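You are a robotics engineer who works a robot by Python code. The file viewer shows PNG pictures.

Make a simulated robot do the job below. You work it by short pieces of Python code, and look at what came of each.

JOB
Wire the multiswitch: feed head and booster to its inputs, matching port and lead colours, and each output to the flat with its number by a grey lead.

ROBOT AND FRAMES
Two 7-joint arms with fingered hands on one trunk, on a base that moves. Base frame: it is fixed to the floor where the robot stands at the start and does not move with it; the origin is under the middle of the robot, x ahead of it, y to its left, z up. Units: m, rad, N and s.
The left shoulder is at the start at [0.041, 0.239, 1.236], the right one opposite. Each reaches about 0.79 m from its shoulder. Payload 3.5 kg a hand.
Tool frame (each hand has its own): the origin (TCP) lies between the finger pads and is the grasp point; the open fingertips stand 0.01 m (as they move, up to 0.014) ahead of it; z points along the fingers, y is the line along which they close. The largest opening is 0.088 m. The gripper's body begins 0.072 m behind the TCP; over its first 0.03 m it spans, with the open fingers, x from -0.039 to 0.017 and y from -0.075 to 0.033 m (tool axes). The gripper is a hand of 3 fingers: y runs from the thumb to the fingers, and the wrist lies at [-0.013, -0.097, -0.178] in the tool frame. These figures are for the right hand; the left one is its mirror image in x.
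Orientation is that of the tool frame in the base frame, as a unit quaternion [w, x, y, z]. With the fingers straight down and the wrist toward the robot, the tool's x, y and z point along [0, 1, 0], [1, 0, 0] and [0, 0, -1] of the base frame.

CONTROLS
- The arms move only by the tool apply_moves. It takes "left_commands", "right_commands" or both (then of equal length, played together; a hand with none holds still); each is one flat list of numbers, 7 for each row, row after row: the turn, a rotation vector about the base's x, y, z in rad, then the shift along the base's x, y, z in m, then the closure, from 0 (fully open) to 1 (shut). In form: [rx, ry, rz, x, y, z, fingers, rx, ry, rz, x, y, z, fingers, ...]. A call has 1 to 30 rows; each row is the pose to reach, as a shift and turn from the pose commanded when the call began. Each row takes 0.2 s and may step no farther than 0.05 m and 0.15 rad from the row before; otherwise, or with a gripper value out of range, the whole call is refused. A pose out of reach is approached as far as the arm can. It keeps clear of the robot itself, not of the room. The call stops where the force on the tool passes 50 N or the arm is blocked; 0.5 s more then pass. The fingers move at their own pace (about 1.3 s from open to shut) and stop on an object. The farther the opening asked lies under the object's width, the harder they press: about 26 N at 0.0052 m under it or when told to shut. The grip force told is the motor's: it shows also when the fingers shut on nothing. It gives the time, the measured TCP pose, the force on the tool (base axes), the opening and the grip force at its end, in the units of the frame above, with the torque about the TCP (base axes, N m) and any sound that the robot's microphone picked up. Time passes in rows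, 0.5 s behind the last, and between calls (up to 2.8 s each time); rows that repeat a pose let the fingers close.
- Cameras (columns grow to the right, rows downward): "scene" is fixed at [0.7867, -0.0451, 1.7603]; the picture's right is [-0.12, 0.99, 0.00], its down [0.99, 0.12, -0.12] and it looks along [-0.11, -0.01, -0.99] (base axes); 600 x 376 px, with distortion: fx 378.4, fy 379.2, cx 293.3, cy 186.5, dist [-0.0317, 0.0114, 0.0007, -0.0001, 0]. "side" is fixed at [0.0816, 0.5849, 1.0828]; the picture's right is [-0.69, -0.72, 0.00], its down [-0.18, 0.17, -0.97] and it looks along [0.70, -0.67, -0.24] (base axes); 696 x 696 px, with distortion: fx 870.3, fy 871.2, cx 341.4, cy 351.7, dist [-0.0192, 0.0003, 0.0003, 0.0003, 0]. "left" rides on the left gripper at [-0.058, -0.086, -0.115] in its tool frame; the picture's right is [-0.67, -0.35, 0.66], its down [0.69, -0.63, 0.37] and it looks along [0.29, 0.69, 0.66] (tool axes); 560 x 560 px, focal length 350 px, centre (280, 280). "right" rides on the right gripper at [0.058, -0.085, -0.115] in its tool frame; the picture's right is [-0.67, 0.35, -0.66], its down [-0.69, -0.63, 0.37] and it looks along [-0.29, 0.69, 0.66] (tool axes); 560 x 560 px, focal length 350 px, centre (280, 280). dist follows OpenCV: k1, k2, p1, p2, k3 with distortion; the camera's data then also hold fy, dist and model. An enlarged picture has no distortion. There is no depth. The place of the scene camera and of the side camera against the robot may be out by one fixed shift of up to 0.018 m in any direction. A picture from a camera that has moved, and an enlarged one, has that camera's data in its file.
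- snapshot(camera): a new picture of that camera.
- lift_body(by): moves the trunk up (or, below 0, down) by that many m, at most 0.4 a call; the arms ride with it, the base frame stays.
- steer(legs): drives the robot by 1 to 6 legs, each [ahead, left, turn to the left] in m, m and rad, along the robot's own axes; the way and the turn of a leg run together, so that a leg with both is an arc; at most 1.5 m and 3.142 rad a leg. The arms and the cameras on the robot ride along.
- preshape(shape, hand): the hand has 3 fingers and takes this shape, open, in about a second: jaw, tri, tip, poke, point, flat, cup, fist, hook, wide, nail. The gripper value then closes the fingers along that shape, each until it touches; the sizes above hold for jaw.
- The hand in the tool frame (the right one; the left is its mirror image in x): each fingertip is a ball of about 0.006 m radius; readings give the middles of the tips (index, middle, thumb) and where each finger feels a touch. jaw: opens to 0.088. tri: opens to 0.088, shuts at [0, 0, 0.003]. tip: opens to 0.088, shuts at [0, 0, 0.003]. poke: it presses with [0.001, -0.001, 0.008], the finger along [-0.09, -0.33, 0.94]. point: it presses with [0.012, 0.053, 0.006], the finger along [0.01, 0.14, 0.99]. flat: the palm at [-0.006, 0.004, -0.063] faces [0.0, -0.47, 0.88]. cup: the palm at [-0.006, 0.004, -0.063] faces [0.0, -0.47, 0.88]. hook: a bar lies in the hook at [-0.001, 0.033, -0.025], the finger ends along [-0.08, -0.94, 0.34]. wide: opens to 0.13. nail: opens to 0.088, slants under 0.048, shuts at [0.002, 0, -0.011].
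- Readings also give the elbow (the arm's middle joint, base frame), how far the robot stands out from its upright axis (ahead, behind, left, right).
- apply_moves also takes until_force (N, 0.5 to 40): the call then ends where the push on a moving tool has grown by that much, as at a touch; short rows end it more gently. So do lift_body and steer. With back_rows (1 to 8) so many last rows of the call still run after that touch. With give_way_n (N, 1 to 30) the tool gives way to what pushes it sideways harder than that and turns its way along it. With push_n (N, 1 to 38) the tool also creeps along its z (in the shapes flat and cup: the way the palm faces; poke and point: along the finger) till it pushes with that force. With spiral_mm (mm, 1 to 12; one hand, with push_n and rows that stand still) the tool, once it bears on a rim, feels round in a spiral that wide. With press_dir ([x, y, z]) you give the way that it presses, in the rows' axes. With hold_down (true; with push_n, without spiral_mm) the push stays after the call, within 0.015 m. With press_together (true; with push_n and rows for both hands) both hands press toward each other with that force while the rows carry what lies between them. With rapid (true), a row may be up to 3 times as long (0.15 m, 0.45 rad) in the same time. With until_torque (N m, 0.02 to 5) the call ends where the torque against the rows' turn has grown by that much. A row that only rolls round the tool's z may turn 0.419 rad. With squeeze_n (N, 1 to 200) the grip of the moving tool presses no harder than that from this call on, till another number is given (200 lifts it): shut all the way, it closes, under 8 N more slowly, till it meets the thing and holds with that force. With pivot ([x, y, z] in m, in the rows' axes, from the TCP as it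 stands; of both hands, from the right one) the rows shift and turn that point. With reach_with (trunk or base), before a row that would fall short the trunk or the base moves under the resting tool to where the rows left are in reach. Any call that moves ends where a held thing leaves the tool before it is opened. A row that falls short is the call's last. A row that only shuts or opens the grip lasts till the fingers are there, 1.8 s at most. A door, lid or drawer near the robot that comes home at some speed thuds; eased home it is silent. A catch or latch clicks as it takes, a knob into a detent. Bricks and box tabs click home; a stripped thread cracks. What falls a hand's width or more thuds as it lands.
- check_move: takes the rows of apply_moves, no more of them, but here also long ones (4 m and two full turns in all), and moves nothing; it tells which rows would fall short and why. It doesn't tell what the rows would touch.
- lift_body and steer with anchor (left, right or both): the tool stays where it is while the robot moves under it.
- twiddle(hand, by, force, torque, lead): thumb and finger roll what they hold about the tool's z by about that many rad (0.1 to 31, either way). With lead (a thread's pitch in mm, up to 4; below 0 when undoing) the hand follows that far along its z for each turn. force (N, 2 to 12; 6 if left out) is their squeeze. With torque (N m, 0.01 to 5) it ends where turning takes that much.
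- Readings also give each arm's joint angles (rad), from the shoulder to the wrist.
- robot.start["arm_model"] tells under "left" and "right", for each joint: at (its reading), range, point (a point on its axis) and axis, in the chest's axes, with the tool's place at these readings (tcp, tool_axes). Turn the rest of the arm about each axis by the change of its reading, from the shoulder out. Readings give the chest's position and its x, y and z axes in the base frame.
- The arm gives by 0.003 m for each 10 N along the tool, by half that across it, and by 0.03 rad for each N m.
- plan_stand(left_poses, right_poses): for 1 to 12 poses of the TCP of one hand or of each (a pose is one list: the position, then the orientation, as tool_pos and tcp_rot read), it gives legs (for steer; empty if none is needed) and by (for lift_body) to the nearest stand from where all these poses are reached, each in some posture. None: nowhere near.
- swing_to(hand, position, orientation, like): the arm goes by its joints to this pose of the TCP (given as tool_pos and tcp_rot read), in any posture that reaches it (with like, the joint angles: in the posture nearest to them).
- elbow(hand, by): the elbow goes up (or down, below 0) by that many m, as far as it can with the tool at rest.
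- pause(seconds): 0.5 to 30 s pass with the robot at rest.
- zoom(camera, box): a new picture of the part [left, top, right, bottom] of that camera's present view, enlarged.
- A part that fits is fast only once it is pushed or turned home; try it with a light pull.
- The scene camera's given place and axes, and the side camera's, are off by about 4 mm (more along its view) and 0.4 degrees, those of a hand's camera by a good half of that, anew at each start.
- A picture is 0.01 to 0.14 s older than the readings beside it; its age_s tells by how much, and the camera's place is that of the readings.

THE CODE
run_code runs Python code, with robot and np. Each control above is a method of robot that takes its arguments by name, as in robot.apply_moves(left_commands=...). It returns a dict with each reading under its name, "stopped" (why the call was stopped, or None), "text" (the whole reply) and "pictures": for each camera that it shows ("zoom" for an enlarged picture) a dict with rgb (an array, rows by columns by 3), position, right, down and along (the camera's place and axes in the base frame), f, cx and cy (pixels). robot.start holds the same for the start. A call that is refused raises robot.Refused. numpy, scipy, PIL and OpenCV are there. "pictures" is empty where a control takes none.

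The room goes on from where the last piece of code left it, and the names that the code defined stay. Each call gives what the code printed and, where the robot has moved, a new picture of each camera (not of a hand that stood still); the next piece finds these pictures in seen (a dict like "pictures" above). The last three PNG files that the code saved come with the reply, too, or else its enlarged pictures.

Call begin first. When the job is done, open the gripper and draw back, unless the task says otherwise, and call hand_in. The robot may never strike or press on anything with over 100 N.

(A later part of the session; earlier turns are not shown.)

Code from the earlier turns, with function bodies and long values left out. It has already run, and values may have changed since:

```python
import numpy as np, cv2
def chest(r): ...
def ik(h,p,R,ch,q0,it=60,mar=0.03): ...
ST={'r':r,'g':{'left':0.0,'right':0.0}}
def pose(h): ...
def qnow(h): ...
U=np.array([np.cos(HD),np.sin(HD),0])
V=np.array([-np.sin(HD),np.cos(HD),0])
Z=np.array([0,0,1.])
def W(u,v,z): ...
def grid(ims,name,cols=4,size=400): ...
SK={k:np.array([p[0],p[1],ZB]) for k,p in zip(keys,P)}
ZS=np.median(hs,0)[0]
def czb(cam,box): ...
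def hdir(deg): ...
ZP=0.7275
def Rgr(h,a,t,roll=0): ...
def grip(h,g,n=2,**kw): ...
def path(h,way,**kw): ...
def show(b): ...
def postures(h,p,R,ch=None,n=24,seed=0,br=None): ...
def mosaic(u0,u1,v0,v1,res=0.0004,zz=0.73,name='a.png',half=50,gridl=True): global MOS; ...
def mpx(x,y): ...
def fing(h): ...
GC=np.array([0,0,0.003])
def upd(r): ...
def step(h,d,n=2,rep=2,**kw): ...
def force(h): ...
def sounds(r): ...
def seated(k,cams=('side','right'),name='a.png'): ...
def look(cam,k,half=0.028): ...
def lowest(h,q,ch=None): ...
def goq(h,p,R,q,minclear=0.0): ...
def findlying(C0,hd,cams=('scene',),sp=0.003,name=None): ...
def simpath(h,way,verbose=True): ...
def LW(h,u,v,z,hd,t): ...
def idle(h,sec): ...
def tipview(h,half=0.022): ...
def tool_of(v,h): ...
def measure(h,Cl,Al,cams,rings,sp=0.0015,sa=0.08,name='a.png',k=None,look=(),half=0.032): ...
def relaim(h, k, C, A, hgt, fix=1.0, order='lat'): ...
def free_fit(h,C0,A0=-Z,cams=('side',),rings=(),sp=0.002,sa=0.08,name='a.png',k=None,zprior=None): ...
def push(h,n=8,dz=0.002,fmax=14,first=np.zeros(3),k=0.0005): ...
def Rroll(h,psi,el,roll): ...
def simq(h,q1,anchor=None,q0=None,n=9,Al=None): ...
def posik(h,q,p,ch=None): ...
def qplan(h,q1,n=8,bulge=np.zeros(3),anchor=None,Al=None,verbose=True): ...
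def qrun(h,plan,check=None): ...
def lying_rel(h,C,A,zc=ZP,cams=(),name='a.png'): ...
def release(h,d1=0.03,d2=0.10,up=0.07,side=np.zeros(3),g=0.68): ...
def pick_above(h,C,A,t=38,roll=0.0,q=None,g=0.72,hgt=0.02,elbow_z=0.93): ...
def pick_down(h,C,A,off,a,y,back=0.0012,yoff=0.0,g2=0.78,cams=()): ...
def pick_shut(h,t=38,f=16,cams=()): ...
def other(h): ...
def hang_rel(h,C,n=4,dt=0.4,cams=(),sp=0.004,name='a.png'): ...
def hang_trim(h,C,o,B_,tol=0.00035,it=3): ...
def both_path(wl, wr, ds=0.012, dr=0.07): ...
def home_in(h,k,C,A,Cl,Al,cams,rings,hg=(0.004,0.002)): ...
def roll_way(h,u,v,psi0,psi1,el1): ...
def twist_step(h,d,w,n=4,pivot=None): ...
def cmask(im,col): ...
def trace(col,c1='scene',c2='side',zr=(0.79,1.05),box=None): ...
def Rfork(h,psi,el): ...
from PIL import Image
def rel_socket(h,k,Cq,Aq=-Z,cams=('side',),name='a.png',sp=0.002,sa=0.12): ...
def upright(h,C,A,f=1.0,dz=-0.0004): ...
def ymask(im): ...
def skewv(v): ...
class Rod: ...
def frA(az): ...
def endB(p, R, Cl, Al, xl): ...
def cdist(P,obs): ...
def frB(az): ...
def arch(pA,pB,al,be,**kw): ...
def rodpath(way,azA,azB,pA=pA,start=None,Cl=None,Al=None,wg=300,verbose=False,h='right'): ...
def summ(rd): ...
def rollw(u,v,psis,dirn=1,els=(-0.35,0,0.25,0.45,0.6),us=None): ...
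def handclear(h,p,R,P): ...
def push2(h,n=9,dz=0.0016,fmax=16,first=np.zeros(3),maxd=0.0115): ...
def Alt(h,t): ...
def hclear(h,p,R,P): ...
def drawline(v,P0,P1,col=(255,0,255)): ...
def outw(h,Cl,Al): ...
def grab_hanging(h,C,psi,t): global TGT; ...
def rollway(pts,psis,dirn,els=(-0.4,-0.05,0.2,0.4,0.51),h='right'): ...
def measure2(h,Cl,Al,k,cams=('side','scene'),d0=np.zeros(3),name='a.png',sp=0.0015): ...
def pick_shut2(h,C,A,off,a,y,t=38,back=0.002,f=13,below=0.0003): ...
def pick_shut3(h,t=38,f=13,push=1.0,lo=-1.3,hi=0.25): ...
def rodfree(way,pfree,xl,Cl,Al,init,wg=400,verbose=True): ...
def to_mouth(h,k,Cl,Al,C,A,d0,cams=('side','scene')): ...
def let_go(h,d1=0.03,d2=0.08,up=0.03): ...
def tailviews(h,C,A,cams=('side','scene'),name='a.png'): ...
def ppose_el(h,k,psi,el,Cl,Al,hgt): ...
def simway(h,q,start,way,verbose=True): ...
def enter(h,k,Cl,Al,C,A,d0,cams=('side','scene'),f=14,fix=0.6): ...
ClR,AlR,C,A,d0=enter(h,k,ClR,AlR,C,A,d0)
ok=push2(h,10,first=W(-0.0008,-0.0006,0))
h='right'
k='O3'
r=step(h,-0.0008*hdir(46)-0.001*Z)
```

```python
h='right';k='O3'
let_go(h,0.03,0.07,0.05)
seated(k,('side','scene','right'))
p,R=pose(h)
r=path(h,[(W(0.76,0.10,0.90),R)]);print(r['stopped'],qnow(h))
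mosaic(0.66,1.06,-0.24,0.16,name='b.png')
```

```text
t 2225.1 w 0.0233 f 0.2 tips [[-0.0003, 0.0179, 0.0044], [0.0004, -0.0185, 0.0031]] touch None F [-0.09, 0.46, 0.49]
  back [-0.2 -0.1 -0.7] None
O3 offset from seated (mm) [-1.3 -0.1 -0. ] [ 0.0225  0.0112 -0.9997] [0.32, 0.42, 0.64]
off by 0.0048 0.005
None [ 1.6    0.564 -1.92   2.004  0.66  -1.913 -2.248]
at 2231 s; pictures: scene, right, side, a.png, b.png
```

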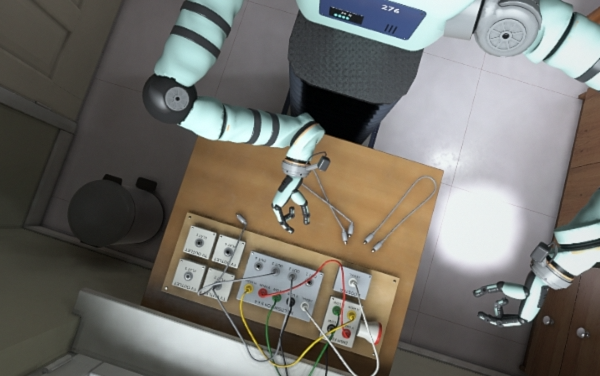

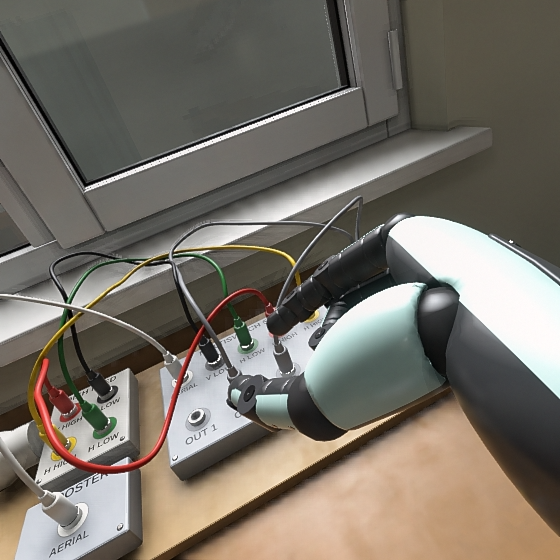

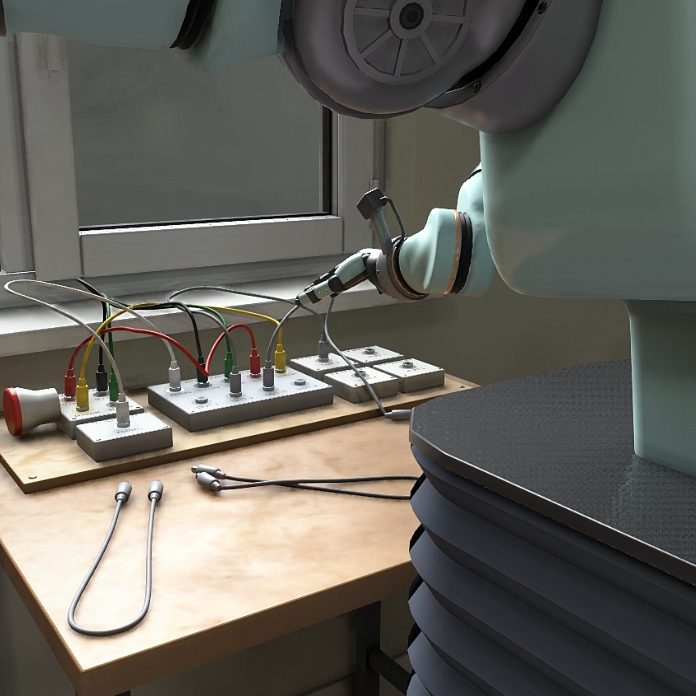

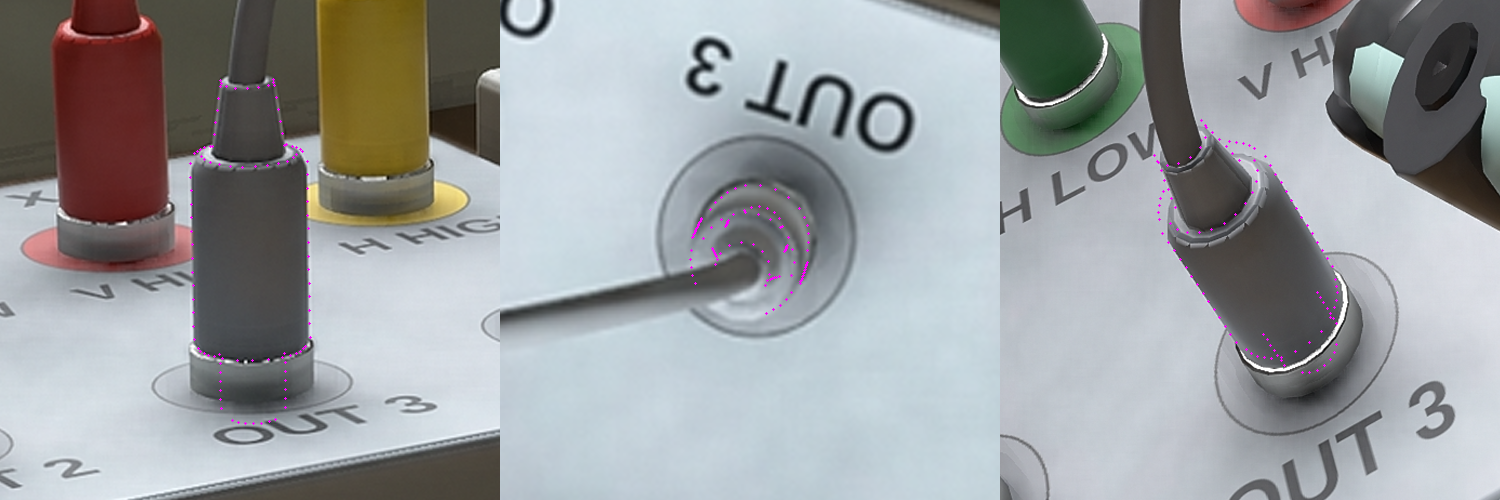

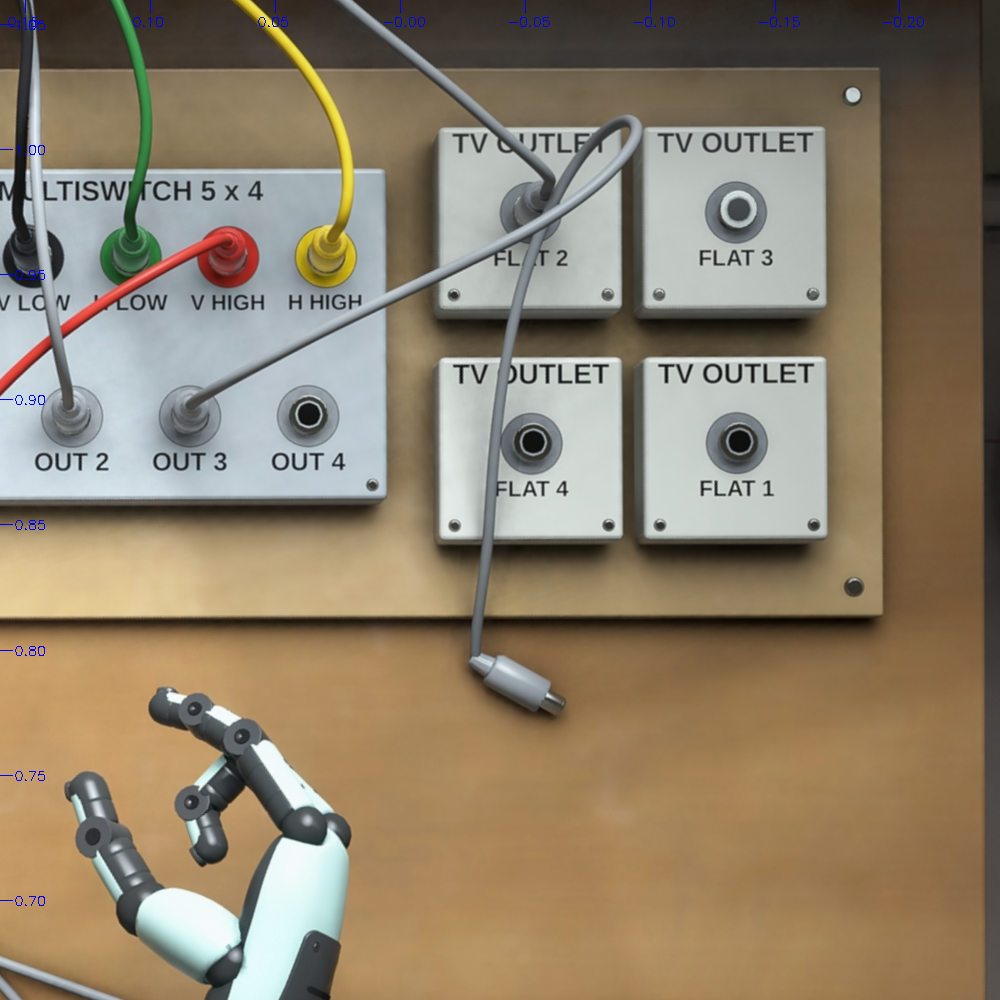

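```python
h='right'
C,A,vw=findlying(mpx(517,683),-118,cams=('scene','side'))
Rg=Rgr(h,A,np.radians(33));pg=C-Rg@GC
ps=postures(h,pg+0.04*Z,Rg,br=-1,n=40)
for b_ in ps[:12]: print(show(b_))
v=czb('side',[300,280,440,420+20]);Image.fromarray(v['rgb']).save('a.png')
```

```text
lying [ 0.7873 -0.0469  0.7269] -118.9 [0.79, 0.51]
0.04 q=[ 1.2   0.35 -1.29  1.15  1.3  -2.27  2.18] elbow=[ 0.58 -0.15  1.01]
0.04 q=[ 1.22  0.36 -1.33  1.15  1.33 -2.25  2.19] elbow=[ 0.59 -0.15  1.02]
0.06 q=[ 1.3   0.37 -1.48  1.15  1.42 -2.17  2.22] elbow=[ 0.6  -0.14  1.04]
0.06 q=[ 1.1   0.31 -1.11  1.15  1.15 -2.35  2.12] elbow=[ 0.57 -0.14  0.99]
0.07 q=[ 1.37  0.38 -1.6   1.15  1.5  -2.08  2.23] elbow=[ 0.6  -0.14  1.05]
0.08 q=[ 1.43  0.37 -1.7   1.15  1.55 -2.01  2.23] elbow=[ 0.61 -0.13  1.07]
0.08 q=[ 0.9   0.14 -0.69  1.13  0.65 -2.36  1.83] elbow=[ 0.53 -0.11  0.94]
0.08 q=[ 0.94  0.19 -0.78  1.14  0.78 -2.38  1.91] elbow=[ 0.54 -0.12  0.95]
0.08 q=[ 0.94  0.19 -0.78  1.14  0.78 -2.38  1.91] elbow=[ 0.54 -0.12  0.95]
0.08 q=[ 0.89  0.13 -0.66  1.13  0.61 -2.35  1.8 ] elbow=[ 0.53 -0.11  0.93]
0.09 q=[ 0.99  0.24 -0.89  1.14  0.92 -2.38  2.  ] elbow=[ 0.55 -0.13  0.96]
0.09 q=[ 1.47  0.36 -1.78  1.15  1.6  -1.95  2.23] elbow=[ 0.61 -0.13  1.08]
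at 2231 s; pictures: a.png
```

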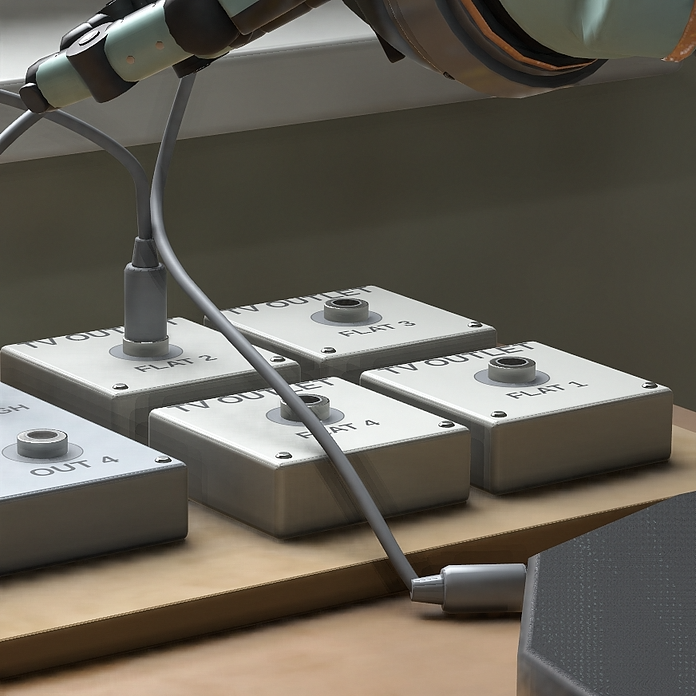

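```python
h='right'
Rg=Rgr(h,A,np.radians(30));pg=C-Rg@GC
q=np.array([1.1,0.31,-1.11,1.15,1.15,-2.35,2.12])
pp=pg+0.17*Z-0.06*U+0.03*V
q1,e=ik(h,pp,Rg,chest(ST['r']),q);print(q1,e);simq(h,q1,n=11)
```

```text
[ 1.4975  0.551  -1.4104  1.6747  2.197  -2.8323  2.9481] 1.4489119677944681e-05
  0.00 [0.76 0.1  0.9 ] fingers [ 0.64  0.62 -0.45] tail [-0.22 -0.14  0.97] dist 0.000 clear 0.15
  0.10 [0.78 0.08 0.92] fingers [ 0.81  0.55 -0.2 ] tail [-0.28 -0.48  0.83] dist 0.000 clear 0.16
  0.20 [0.79 0.05 0.93] fingers [0.94 0.33 0.01] tail [-0.47 -0.68  0.57] dist 0.000 clear 0.17
  0.30 [0.79 0.02 0.94] fingers [ 0.99 -0.01  0.14] tail [-0.71 -0.66  0.24] dist 0.000 clear 0.18
  0.40 [ 0.78 -0.01  0.94] fingers [ 0.91 -0.37  0.17] tail [-0.89 -0.44 -0.06] dist 0.000 clear 0.18
  0.50 [ 0.77 -0.03  0.93] fingers [ 0.72 -0.69  0.1 ] tail [-0.95 -0.07 -0.29] dist 0.000 clear 0.17
  0.60 [ 0.76 -0.04  0.92] fingers [ 0.45 -0.89 -0.06] tail [-0.84  0.35 -0.41] dist 0.000 clear 0.16
  0.70 [ 0.74 -0.04  0.91] fingers [ 0.16 -0.95 -0.28] tail [-0.58  0.71 -0.39] dist 0.000 clear 0.16
  0.80 [ 0.73 -0.04  0.91] fingers [-0.07 -0.86 -0.5 ] tail [-0.23  0.94 -0.26] dist 0.000 clear 0.15
  0.90 [ 0.73 -0.03  0.9 ] fingers [-0.21 -0.67 -0.71] tail [ 0.15  0.99 -0.05] dist 0.000 clear 0.14
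  1.00 [ 0.73 -0.02  0.9 ] fingers [-0.24 -0.44 -0.87] tail [0.47 0.86 0.2 ] dist 0.000 clear 0.14
at 2231 s; pictures: none, as the robot has not moved
```

```python
h='right'
pp,Rp=LW(h,0.76,0.0,0.87,-90,25)
ps2=postures(h,pp,Rp,br=-1,n=30)
ps2=[b for b in ps2 if b[1][6]>0];b_=min(ps2,key=lambda x:x[0]+0.3*np.sum((x[1][:3]-q[:3])**2));print(show(b_));simq(h,b_[1],n=7)
w=[(pg+0.05*Z-0.02*U,Rg),(pg+0.02*Z,Rg)]
simway(h,b_[1],(pp,Rp),w)
goq(h,pp,Rp,b_[1])
r=path(h,w,ds=0.02);upd(robot.pause(seconds=0.5));print('  q',np.round(qnow(h),2),'F',np.round(force(h),1))
grip(h,0.77,3)
C2,A2,off,a,y=lying_rel(h,C,A,C[2],cams=('side',))
```

```text
0.02 q=[ 1.21  0.59 -1.18  1.8   1.29 -2.28  1.97] elbow=[ 0.59 -0.21  1.04]
  0.00 [0.76 0.1  0.9 ] fingers [ 0.64  0.62 -0.45] tail [-0.22 -0.14  0.97] dist 0.000 clear 0.15
  0.17 [0.78 0.09 0.93] fingers [ 0.84  0.53 -0.07] tail [-0.31 -0.66  0.68] dist 0.000 clear 0.17
  0.33 [0.79 0.06 0.93] fingers [0.98 0.12 0.16] tail [-0.6  -0.78  0.16] dist 0.000 clear 0.17
  0.50 [0.79 0.02 0.92] fingers [ 0.91 -0.4   0.1 ] tail [-0.87 -0.4  -0.28] dist 0.000 clear 0.17
  0.67 [ 0.77 -0.    0.9 ] fingers [ 0.62 -0.76 -0.21] tail [-0.88  0.27 -0.4 ] dist 0.000 clear 0.15
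  0.83 [ 0.76 -0.01  0.88] fingers [ 0.25 -0.75 -0.61] tail [-0.54  0.83 -0.16] dist 0.000 clear 0.13
  1.00 [ 0.76 -0.    0.87] fingers [ 0.   -0.42 -0.91] tail [-0.    0.96  0.28] dist 0.000 clear 0.11
   [ 0.77 -0.05  0.78] [ 1.14  0.42 -1.23  1.34  1.35 -2.4   2.32] err 0.0 clear 0.023 elbow [ 0.58 -0.17  1.  ] red [0.129 0.105 0.141]
   [ 0.79 -0.05  0.75] [ 1.15  0.35 -1.27  1.14  1.2  -2.17  2.15] err 0.0 clear -0.007 elbow [ 0.58 -0.15  1.  ] red [0.109 0.095 0.116]
  q [ 1.13  0.36 -1.25  1.16  1.18 -2.2   2.15] F [-0.3  0.  -0.1]
  plug [ 0.7877 -0.0474  0.727 ] head -120.1 [0.51, 0.42] | along -1.0, toward index 3.6, below 16.8 yaw err -1.7
at 2239 s; pictures: scene, right, side, a.png
```

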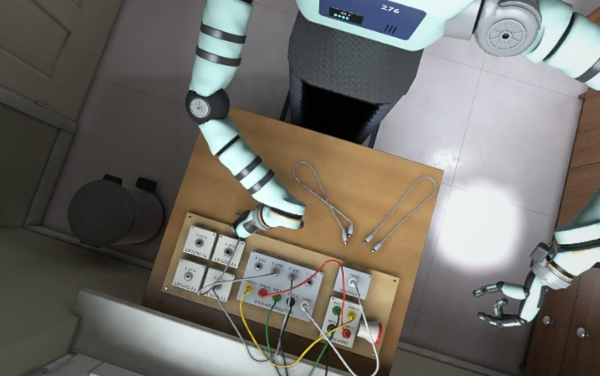

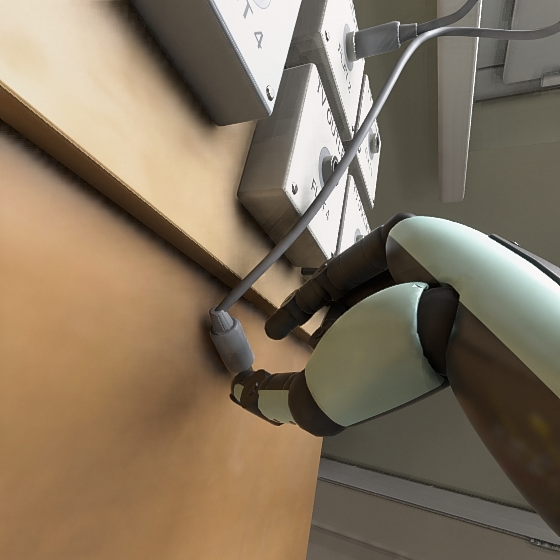

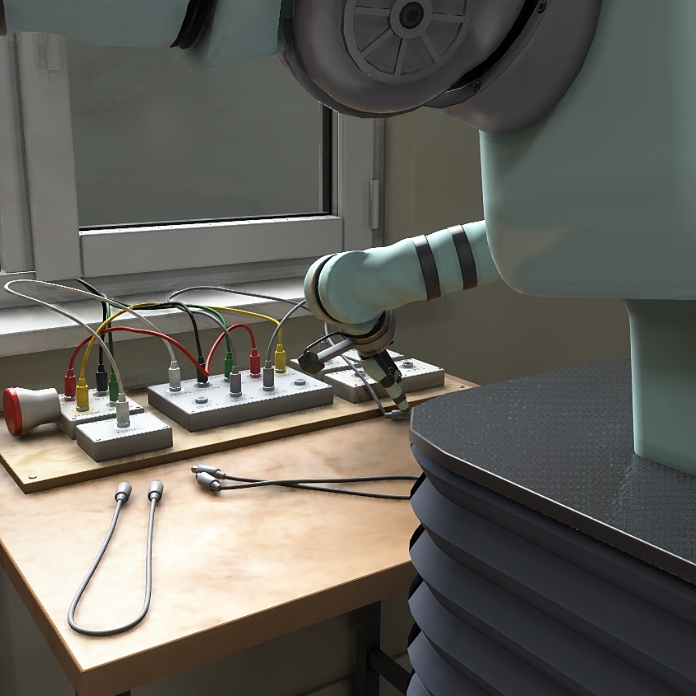

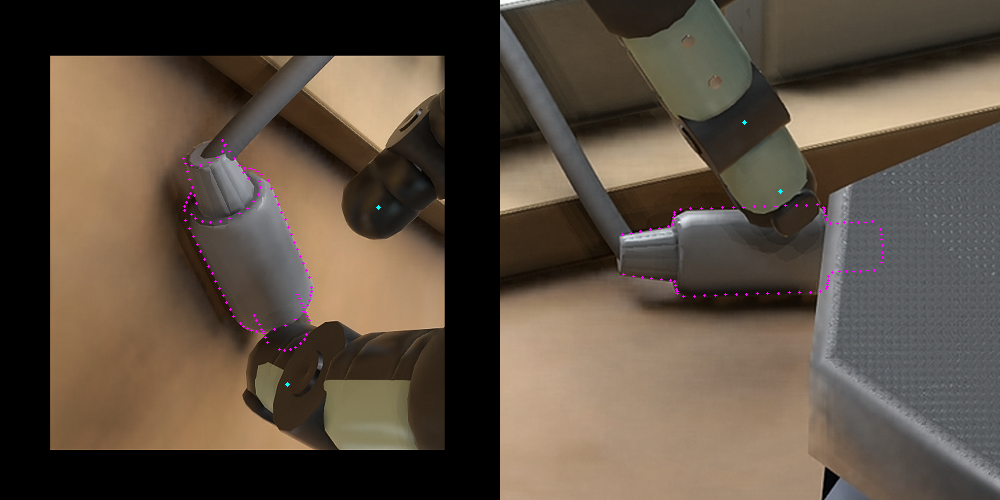

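```python
h='right'
C2,A2,off,a,y=pick_down(h,C2,A2,off,a,y,back=0.0012,yoff=0.001)
fing(h)
if abs(off@a)<0.004 and abs(off@y)<0.004 and off[2]>-0.002:
    ClR,AlR,C,A,ok=pick_shut3(h,t=30,f=14,lo=-1.7);print(ok)
```

```text
down: stopped in row 9 (right hand): [[0.0039, 0.0225, -0.0014], None, None] [-0.9  0.  -0.2]
  plug [ 0.7863 -0.0469  0.7266] head -119.2 [0.42] | along 3.6, toward index -0.1, below 2.7 yaw err -0.8
  t 2242.5 w 0.0211 f 0.1 tips [[-0.0002, 0.0157, 0.0026], [-0.0002, -0.0176, 0.003]] touch [[0.0037, 0.0239, -0.001], None, None] F [-1.75, 0.22, 0.97]
at 2242 s; pictures: scene, right, side, b.png
```

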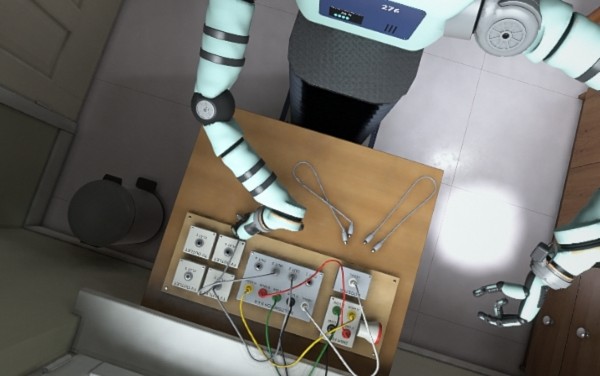

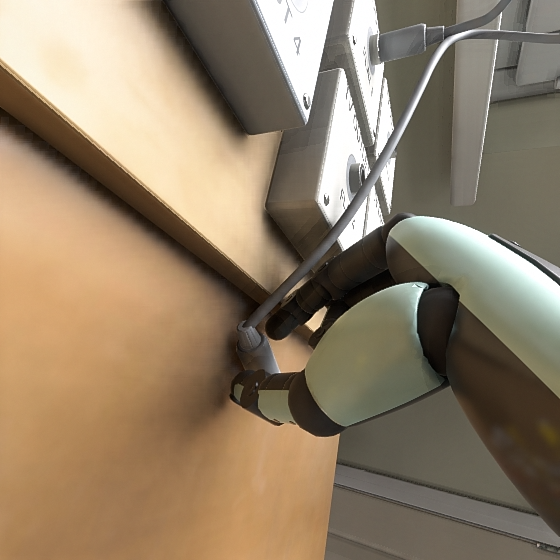

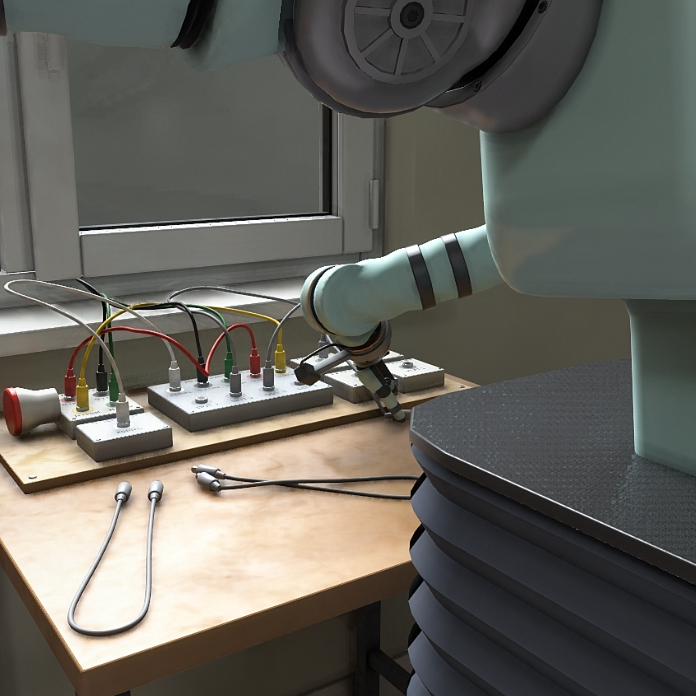

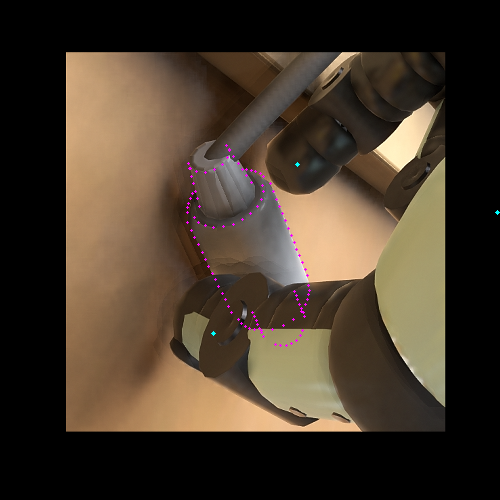

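```python
h='right'
step(h,0.0024*a-0.0025*y,n=2);print(force(h))
cmd=[]
for i in range(1,6): cmd+=[0,0,0,0,0,float(-0.0065*i/5),ST['g'][h]]
r=upd(robot.apply_moves(right_commands=cmd,until_force=2.5));print('  down:',(r['stopped'] or '')[:30],r.get(h+'_touch'),np.round(force(h),1))
upd(robot.pause(seconds=0.5));fing(h)
C2,A2,off,a,y=lying_rel(h,C2,A2,ZP,name='b.png')
```

```text
[-0.1985 -0.0262 -0.05  ]
  down: stopped in row 4 (right hand): [[0.0031, 0.0248, -0.008], None, None] [ 0.1 -0.5  0.8]
  t 2245.5 w 0.0221 f 0.1 tips [[0.0008, 0.0147, 0.0037], [-0.0002, -0.0176, 0.003]] touch [[0.0016, 0.0257, -0.0111], None, None] F [0.08, 0.25, 0.53]
  plug [ 0.7876 -0.0466  0.7266] head -119.5 [0.46] | along -0.2, toward index 1.1, below -0.4 yaw err -1.2
at 2246 s; pictures: scene, right, side, b.png
```

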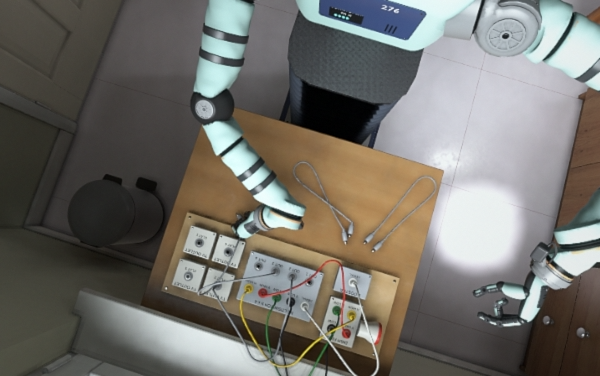

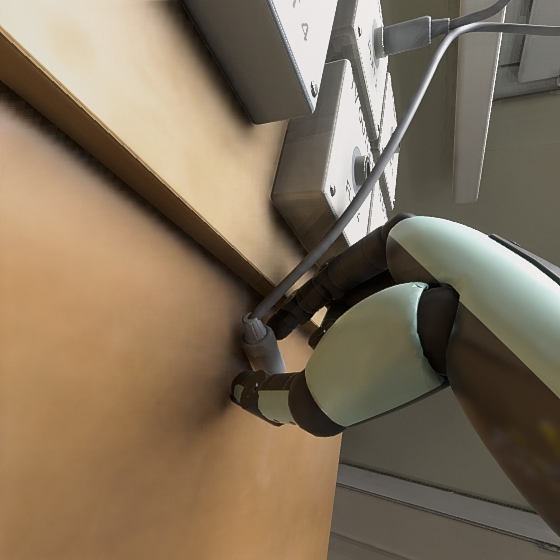

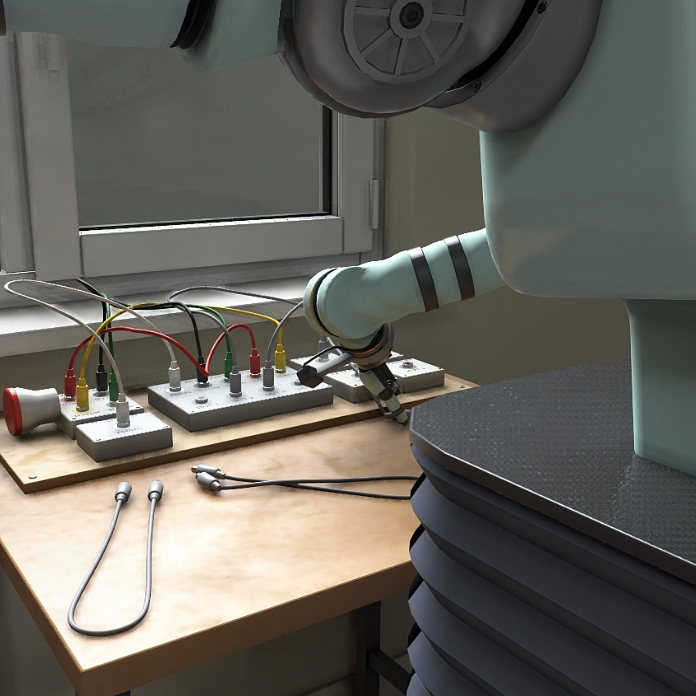

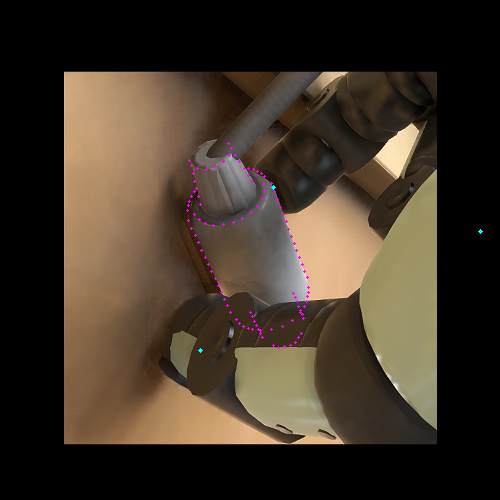

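```python
h='right'
ClR,AlR,C,A,ok=pick_shut3(h,t=30,f=14,lo=-1.7);print(ok)
```

```text
t 2248.2 w 0.008 f 5.3 tips [[0.0003, 0.011, 0.0043], [-0.0001, -0.0106, 0.0037]] touch [[0.0005, 0.0081, 0.005], None, [0.0002, -0.007, 0.0019]] F [0.1, 0.01, 1.52]
  Cl [0.0001 0.0002 0.0024] Al [-0.8761 -0.0485  0.4797] tilt 28.7 axis [-0.5189 -0.8543  0.029 ] [0.67]
  rel. to GC: outward -0.5 mm, toward pin -0.4 mm
  t 2250.3 w 0.0098 f 6.2 tips [[0.0, 0.0109, 0.0031], [0.0007, -0.0107, 0.0023]] touch [[0.0005, 0.0064, 0.0031], None, [0.0011, -0.0062, 0.0021]] F [0.24, -0.29, -0.23]
  Cl [0.0001 0.0004 0.0021] Al [-0.8834 -0.0691  0.4635] tilt 27.7 axis [-0.536  -0.8429  0.0469] [0.62]
  rel. to GC: outward -0.8 mm, toward pin -0.5 mm
True
at 2250 s; pictures: scene, right, side, a.png
```

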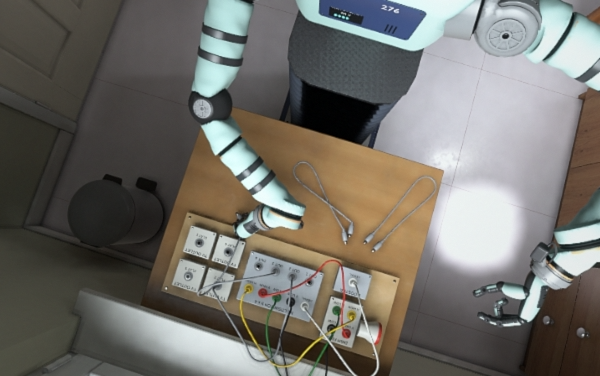

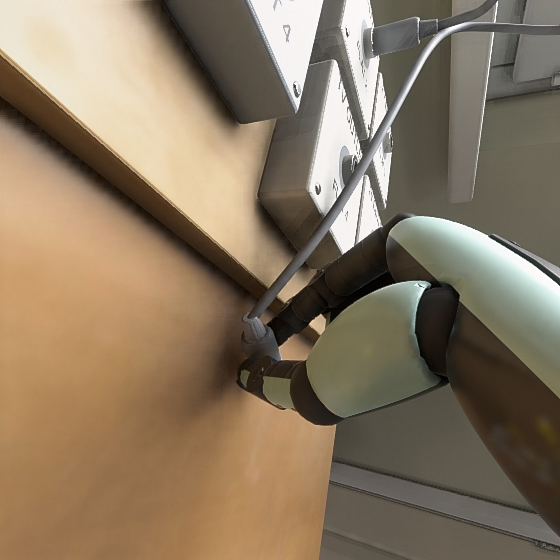

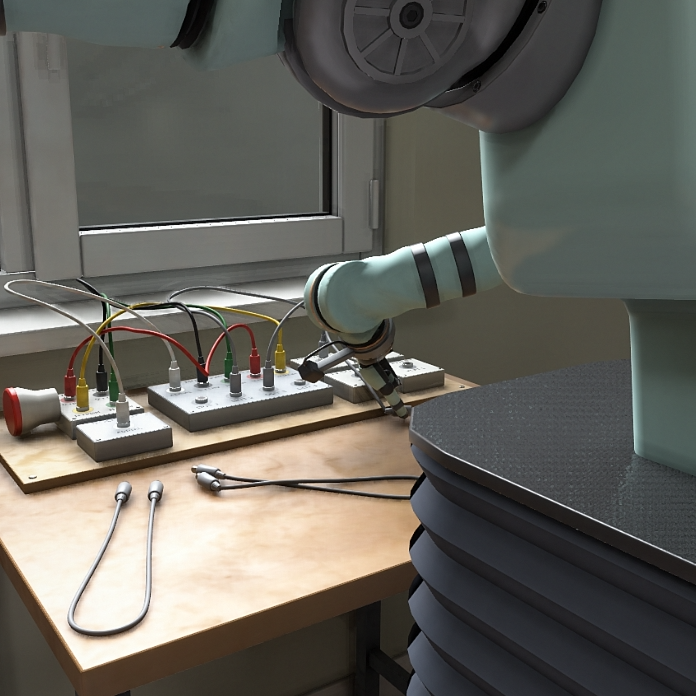

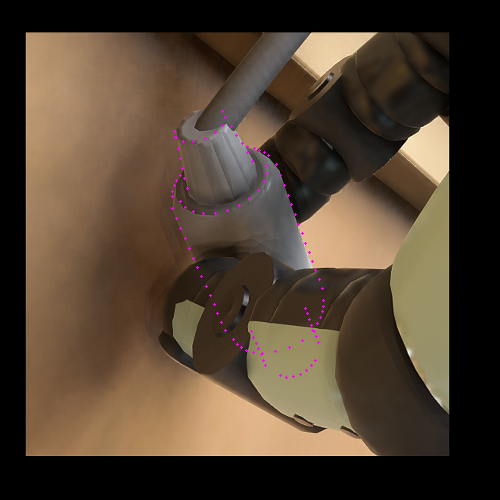

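```python
h='right'
way=[LW(h,0.765,-0.07,0.745,-122,26),LW(h,0.735,-0.13,0.755,-132,18)]
simpath(h,way)
r=path(h,way,ds=0.012,dr=0.06);print(r['stopped'],force(h),qnow(h));fing(h)
p,R=pose(h);vs=tailviews(h,p+R@ClR,R@AlR,name='b.png')
```

```text
[ 0.76 -0.07  0.74] [ 1.05  0.46 -1.2   1.34  1.2  -2.25  2.27] err 0.0 clear -0.012 elbow [ 0.56 -0.19  0.99]
   [ 0.74 -0.13  0.76] [ 0.93  0.69 -1.11  1.62  1.26 -2.3   2.49] err 0.0 clear -0.002 elbow [ 0.53 -0.26  0.99]
None [-0.6346 -0.4211  0.4   ] [ 0.925  0.7   -1.112  1.63   1.271 -2.307  2.51 ]
  t 2252.6 w 0.0098 f 6.2 tips [[0.0, 0.0109, 0.0031], [0.0007, -0.0107, 0.0023]] touch [[-0.0001, 0.0066, 0.0032], None, [0.0006, -0.0057, 0.002]] F [-0.7, -0.3, 0.4]
[(560, 560, 3), (696, 696, 3), (377, 600, 3)]
at 2253 s; pictures: scene, right, side, b.png
```

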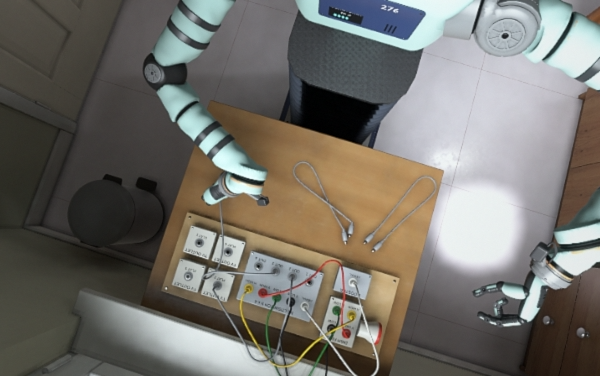

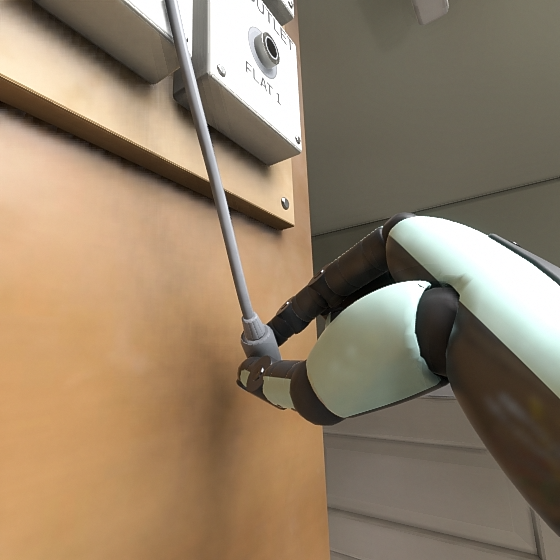

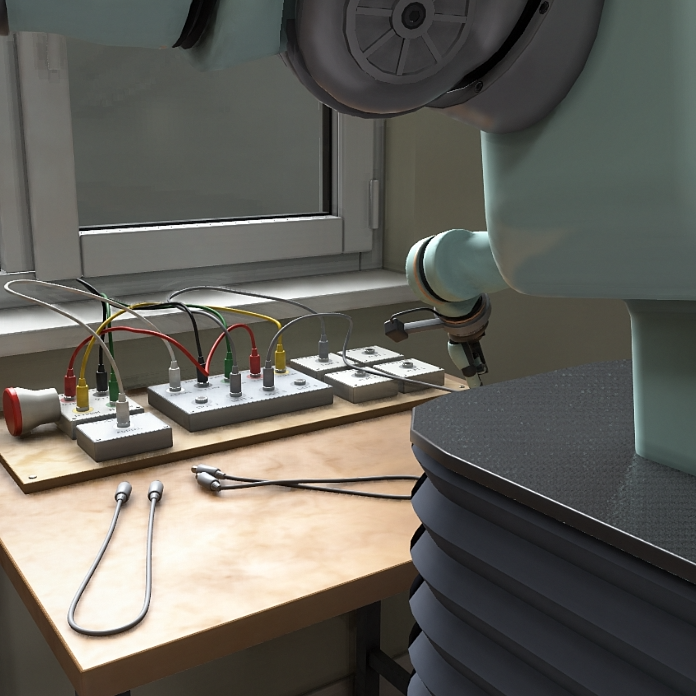

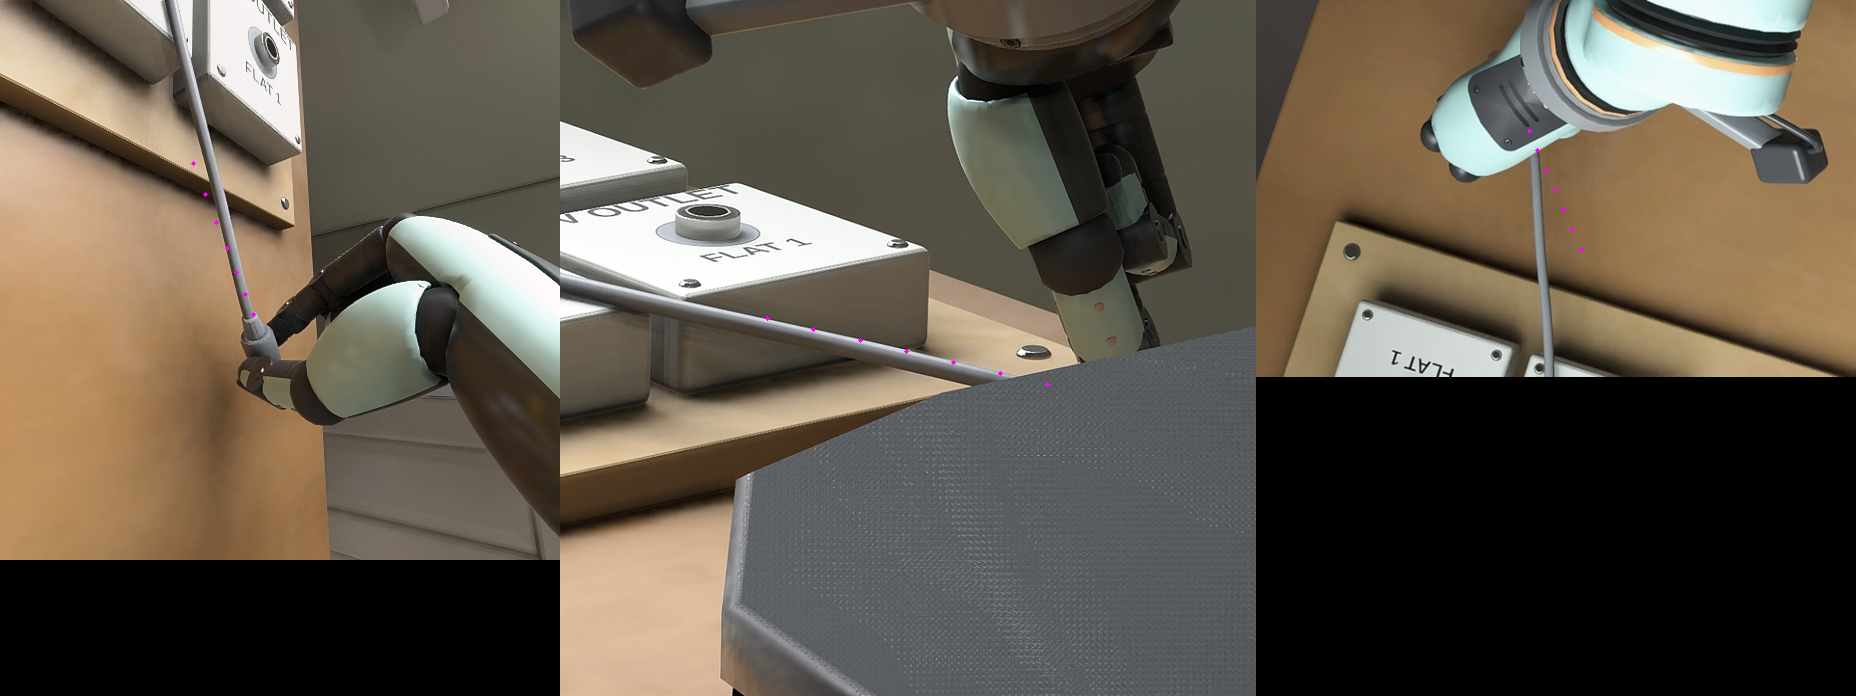

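```python
h='right'
way=[LW(h,0.738,-0.172,0.755,-142,23)]
simpath(h,way)
r=path(h,way,ds=0.008,dr=0.04);print(r['stopped'],force(h),qnow(h));fing(h)
p,R=pose(h);vs=tailviews(h,p+R@ClR,R@AlR,name='b.png')
```

```text
[ 0.74 -0.17  0.76] [ 0.94  0.7  -1.08  1.48  1.4  -2.4   2.57] err 0.0 clear -0.002 elbow [ 0.53 -0.27  0.99]
None [-0.1247 -0.4295 -0.1   ] [ 0.942  0.709 -1.072  1.506  1.422 -2.424  2.578]
  t 2254.2 w 0.0094 f 6.3 tips [[0.0018, 0.0099, 0.0021], [-0.0001, -0.0105, 0.0029]] touch [[0.0015, 0.0065, 0.0037], None, [0.0008, -0.0071, 0.0034]] F [-0.2, -0.4, -0.1]
[(560, 560, 3), (696, 696, 3), (377, 600, 3)]
at 2255 s; pictures: scene, right, side, b.png
```

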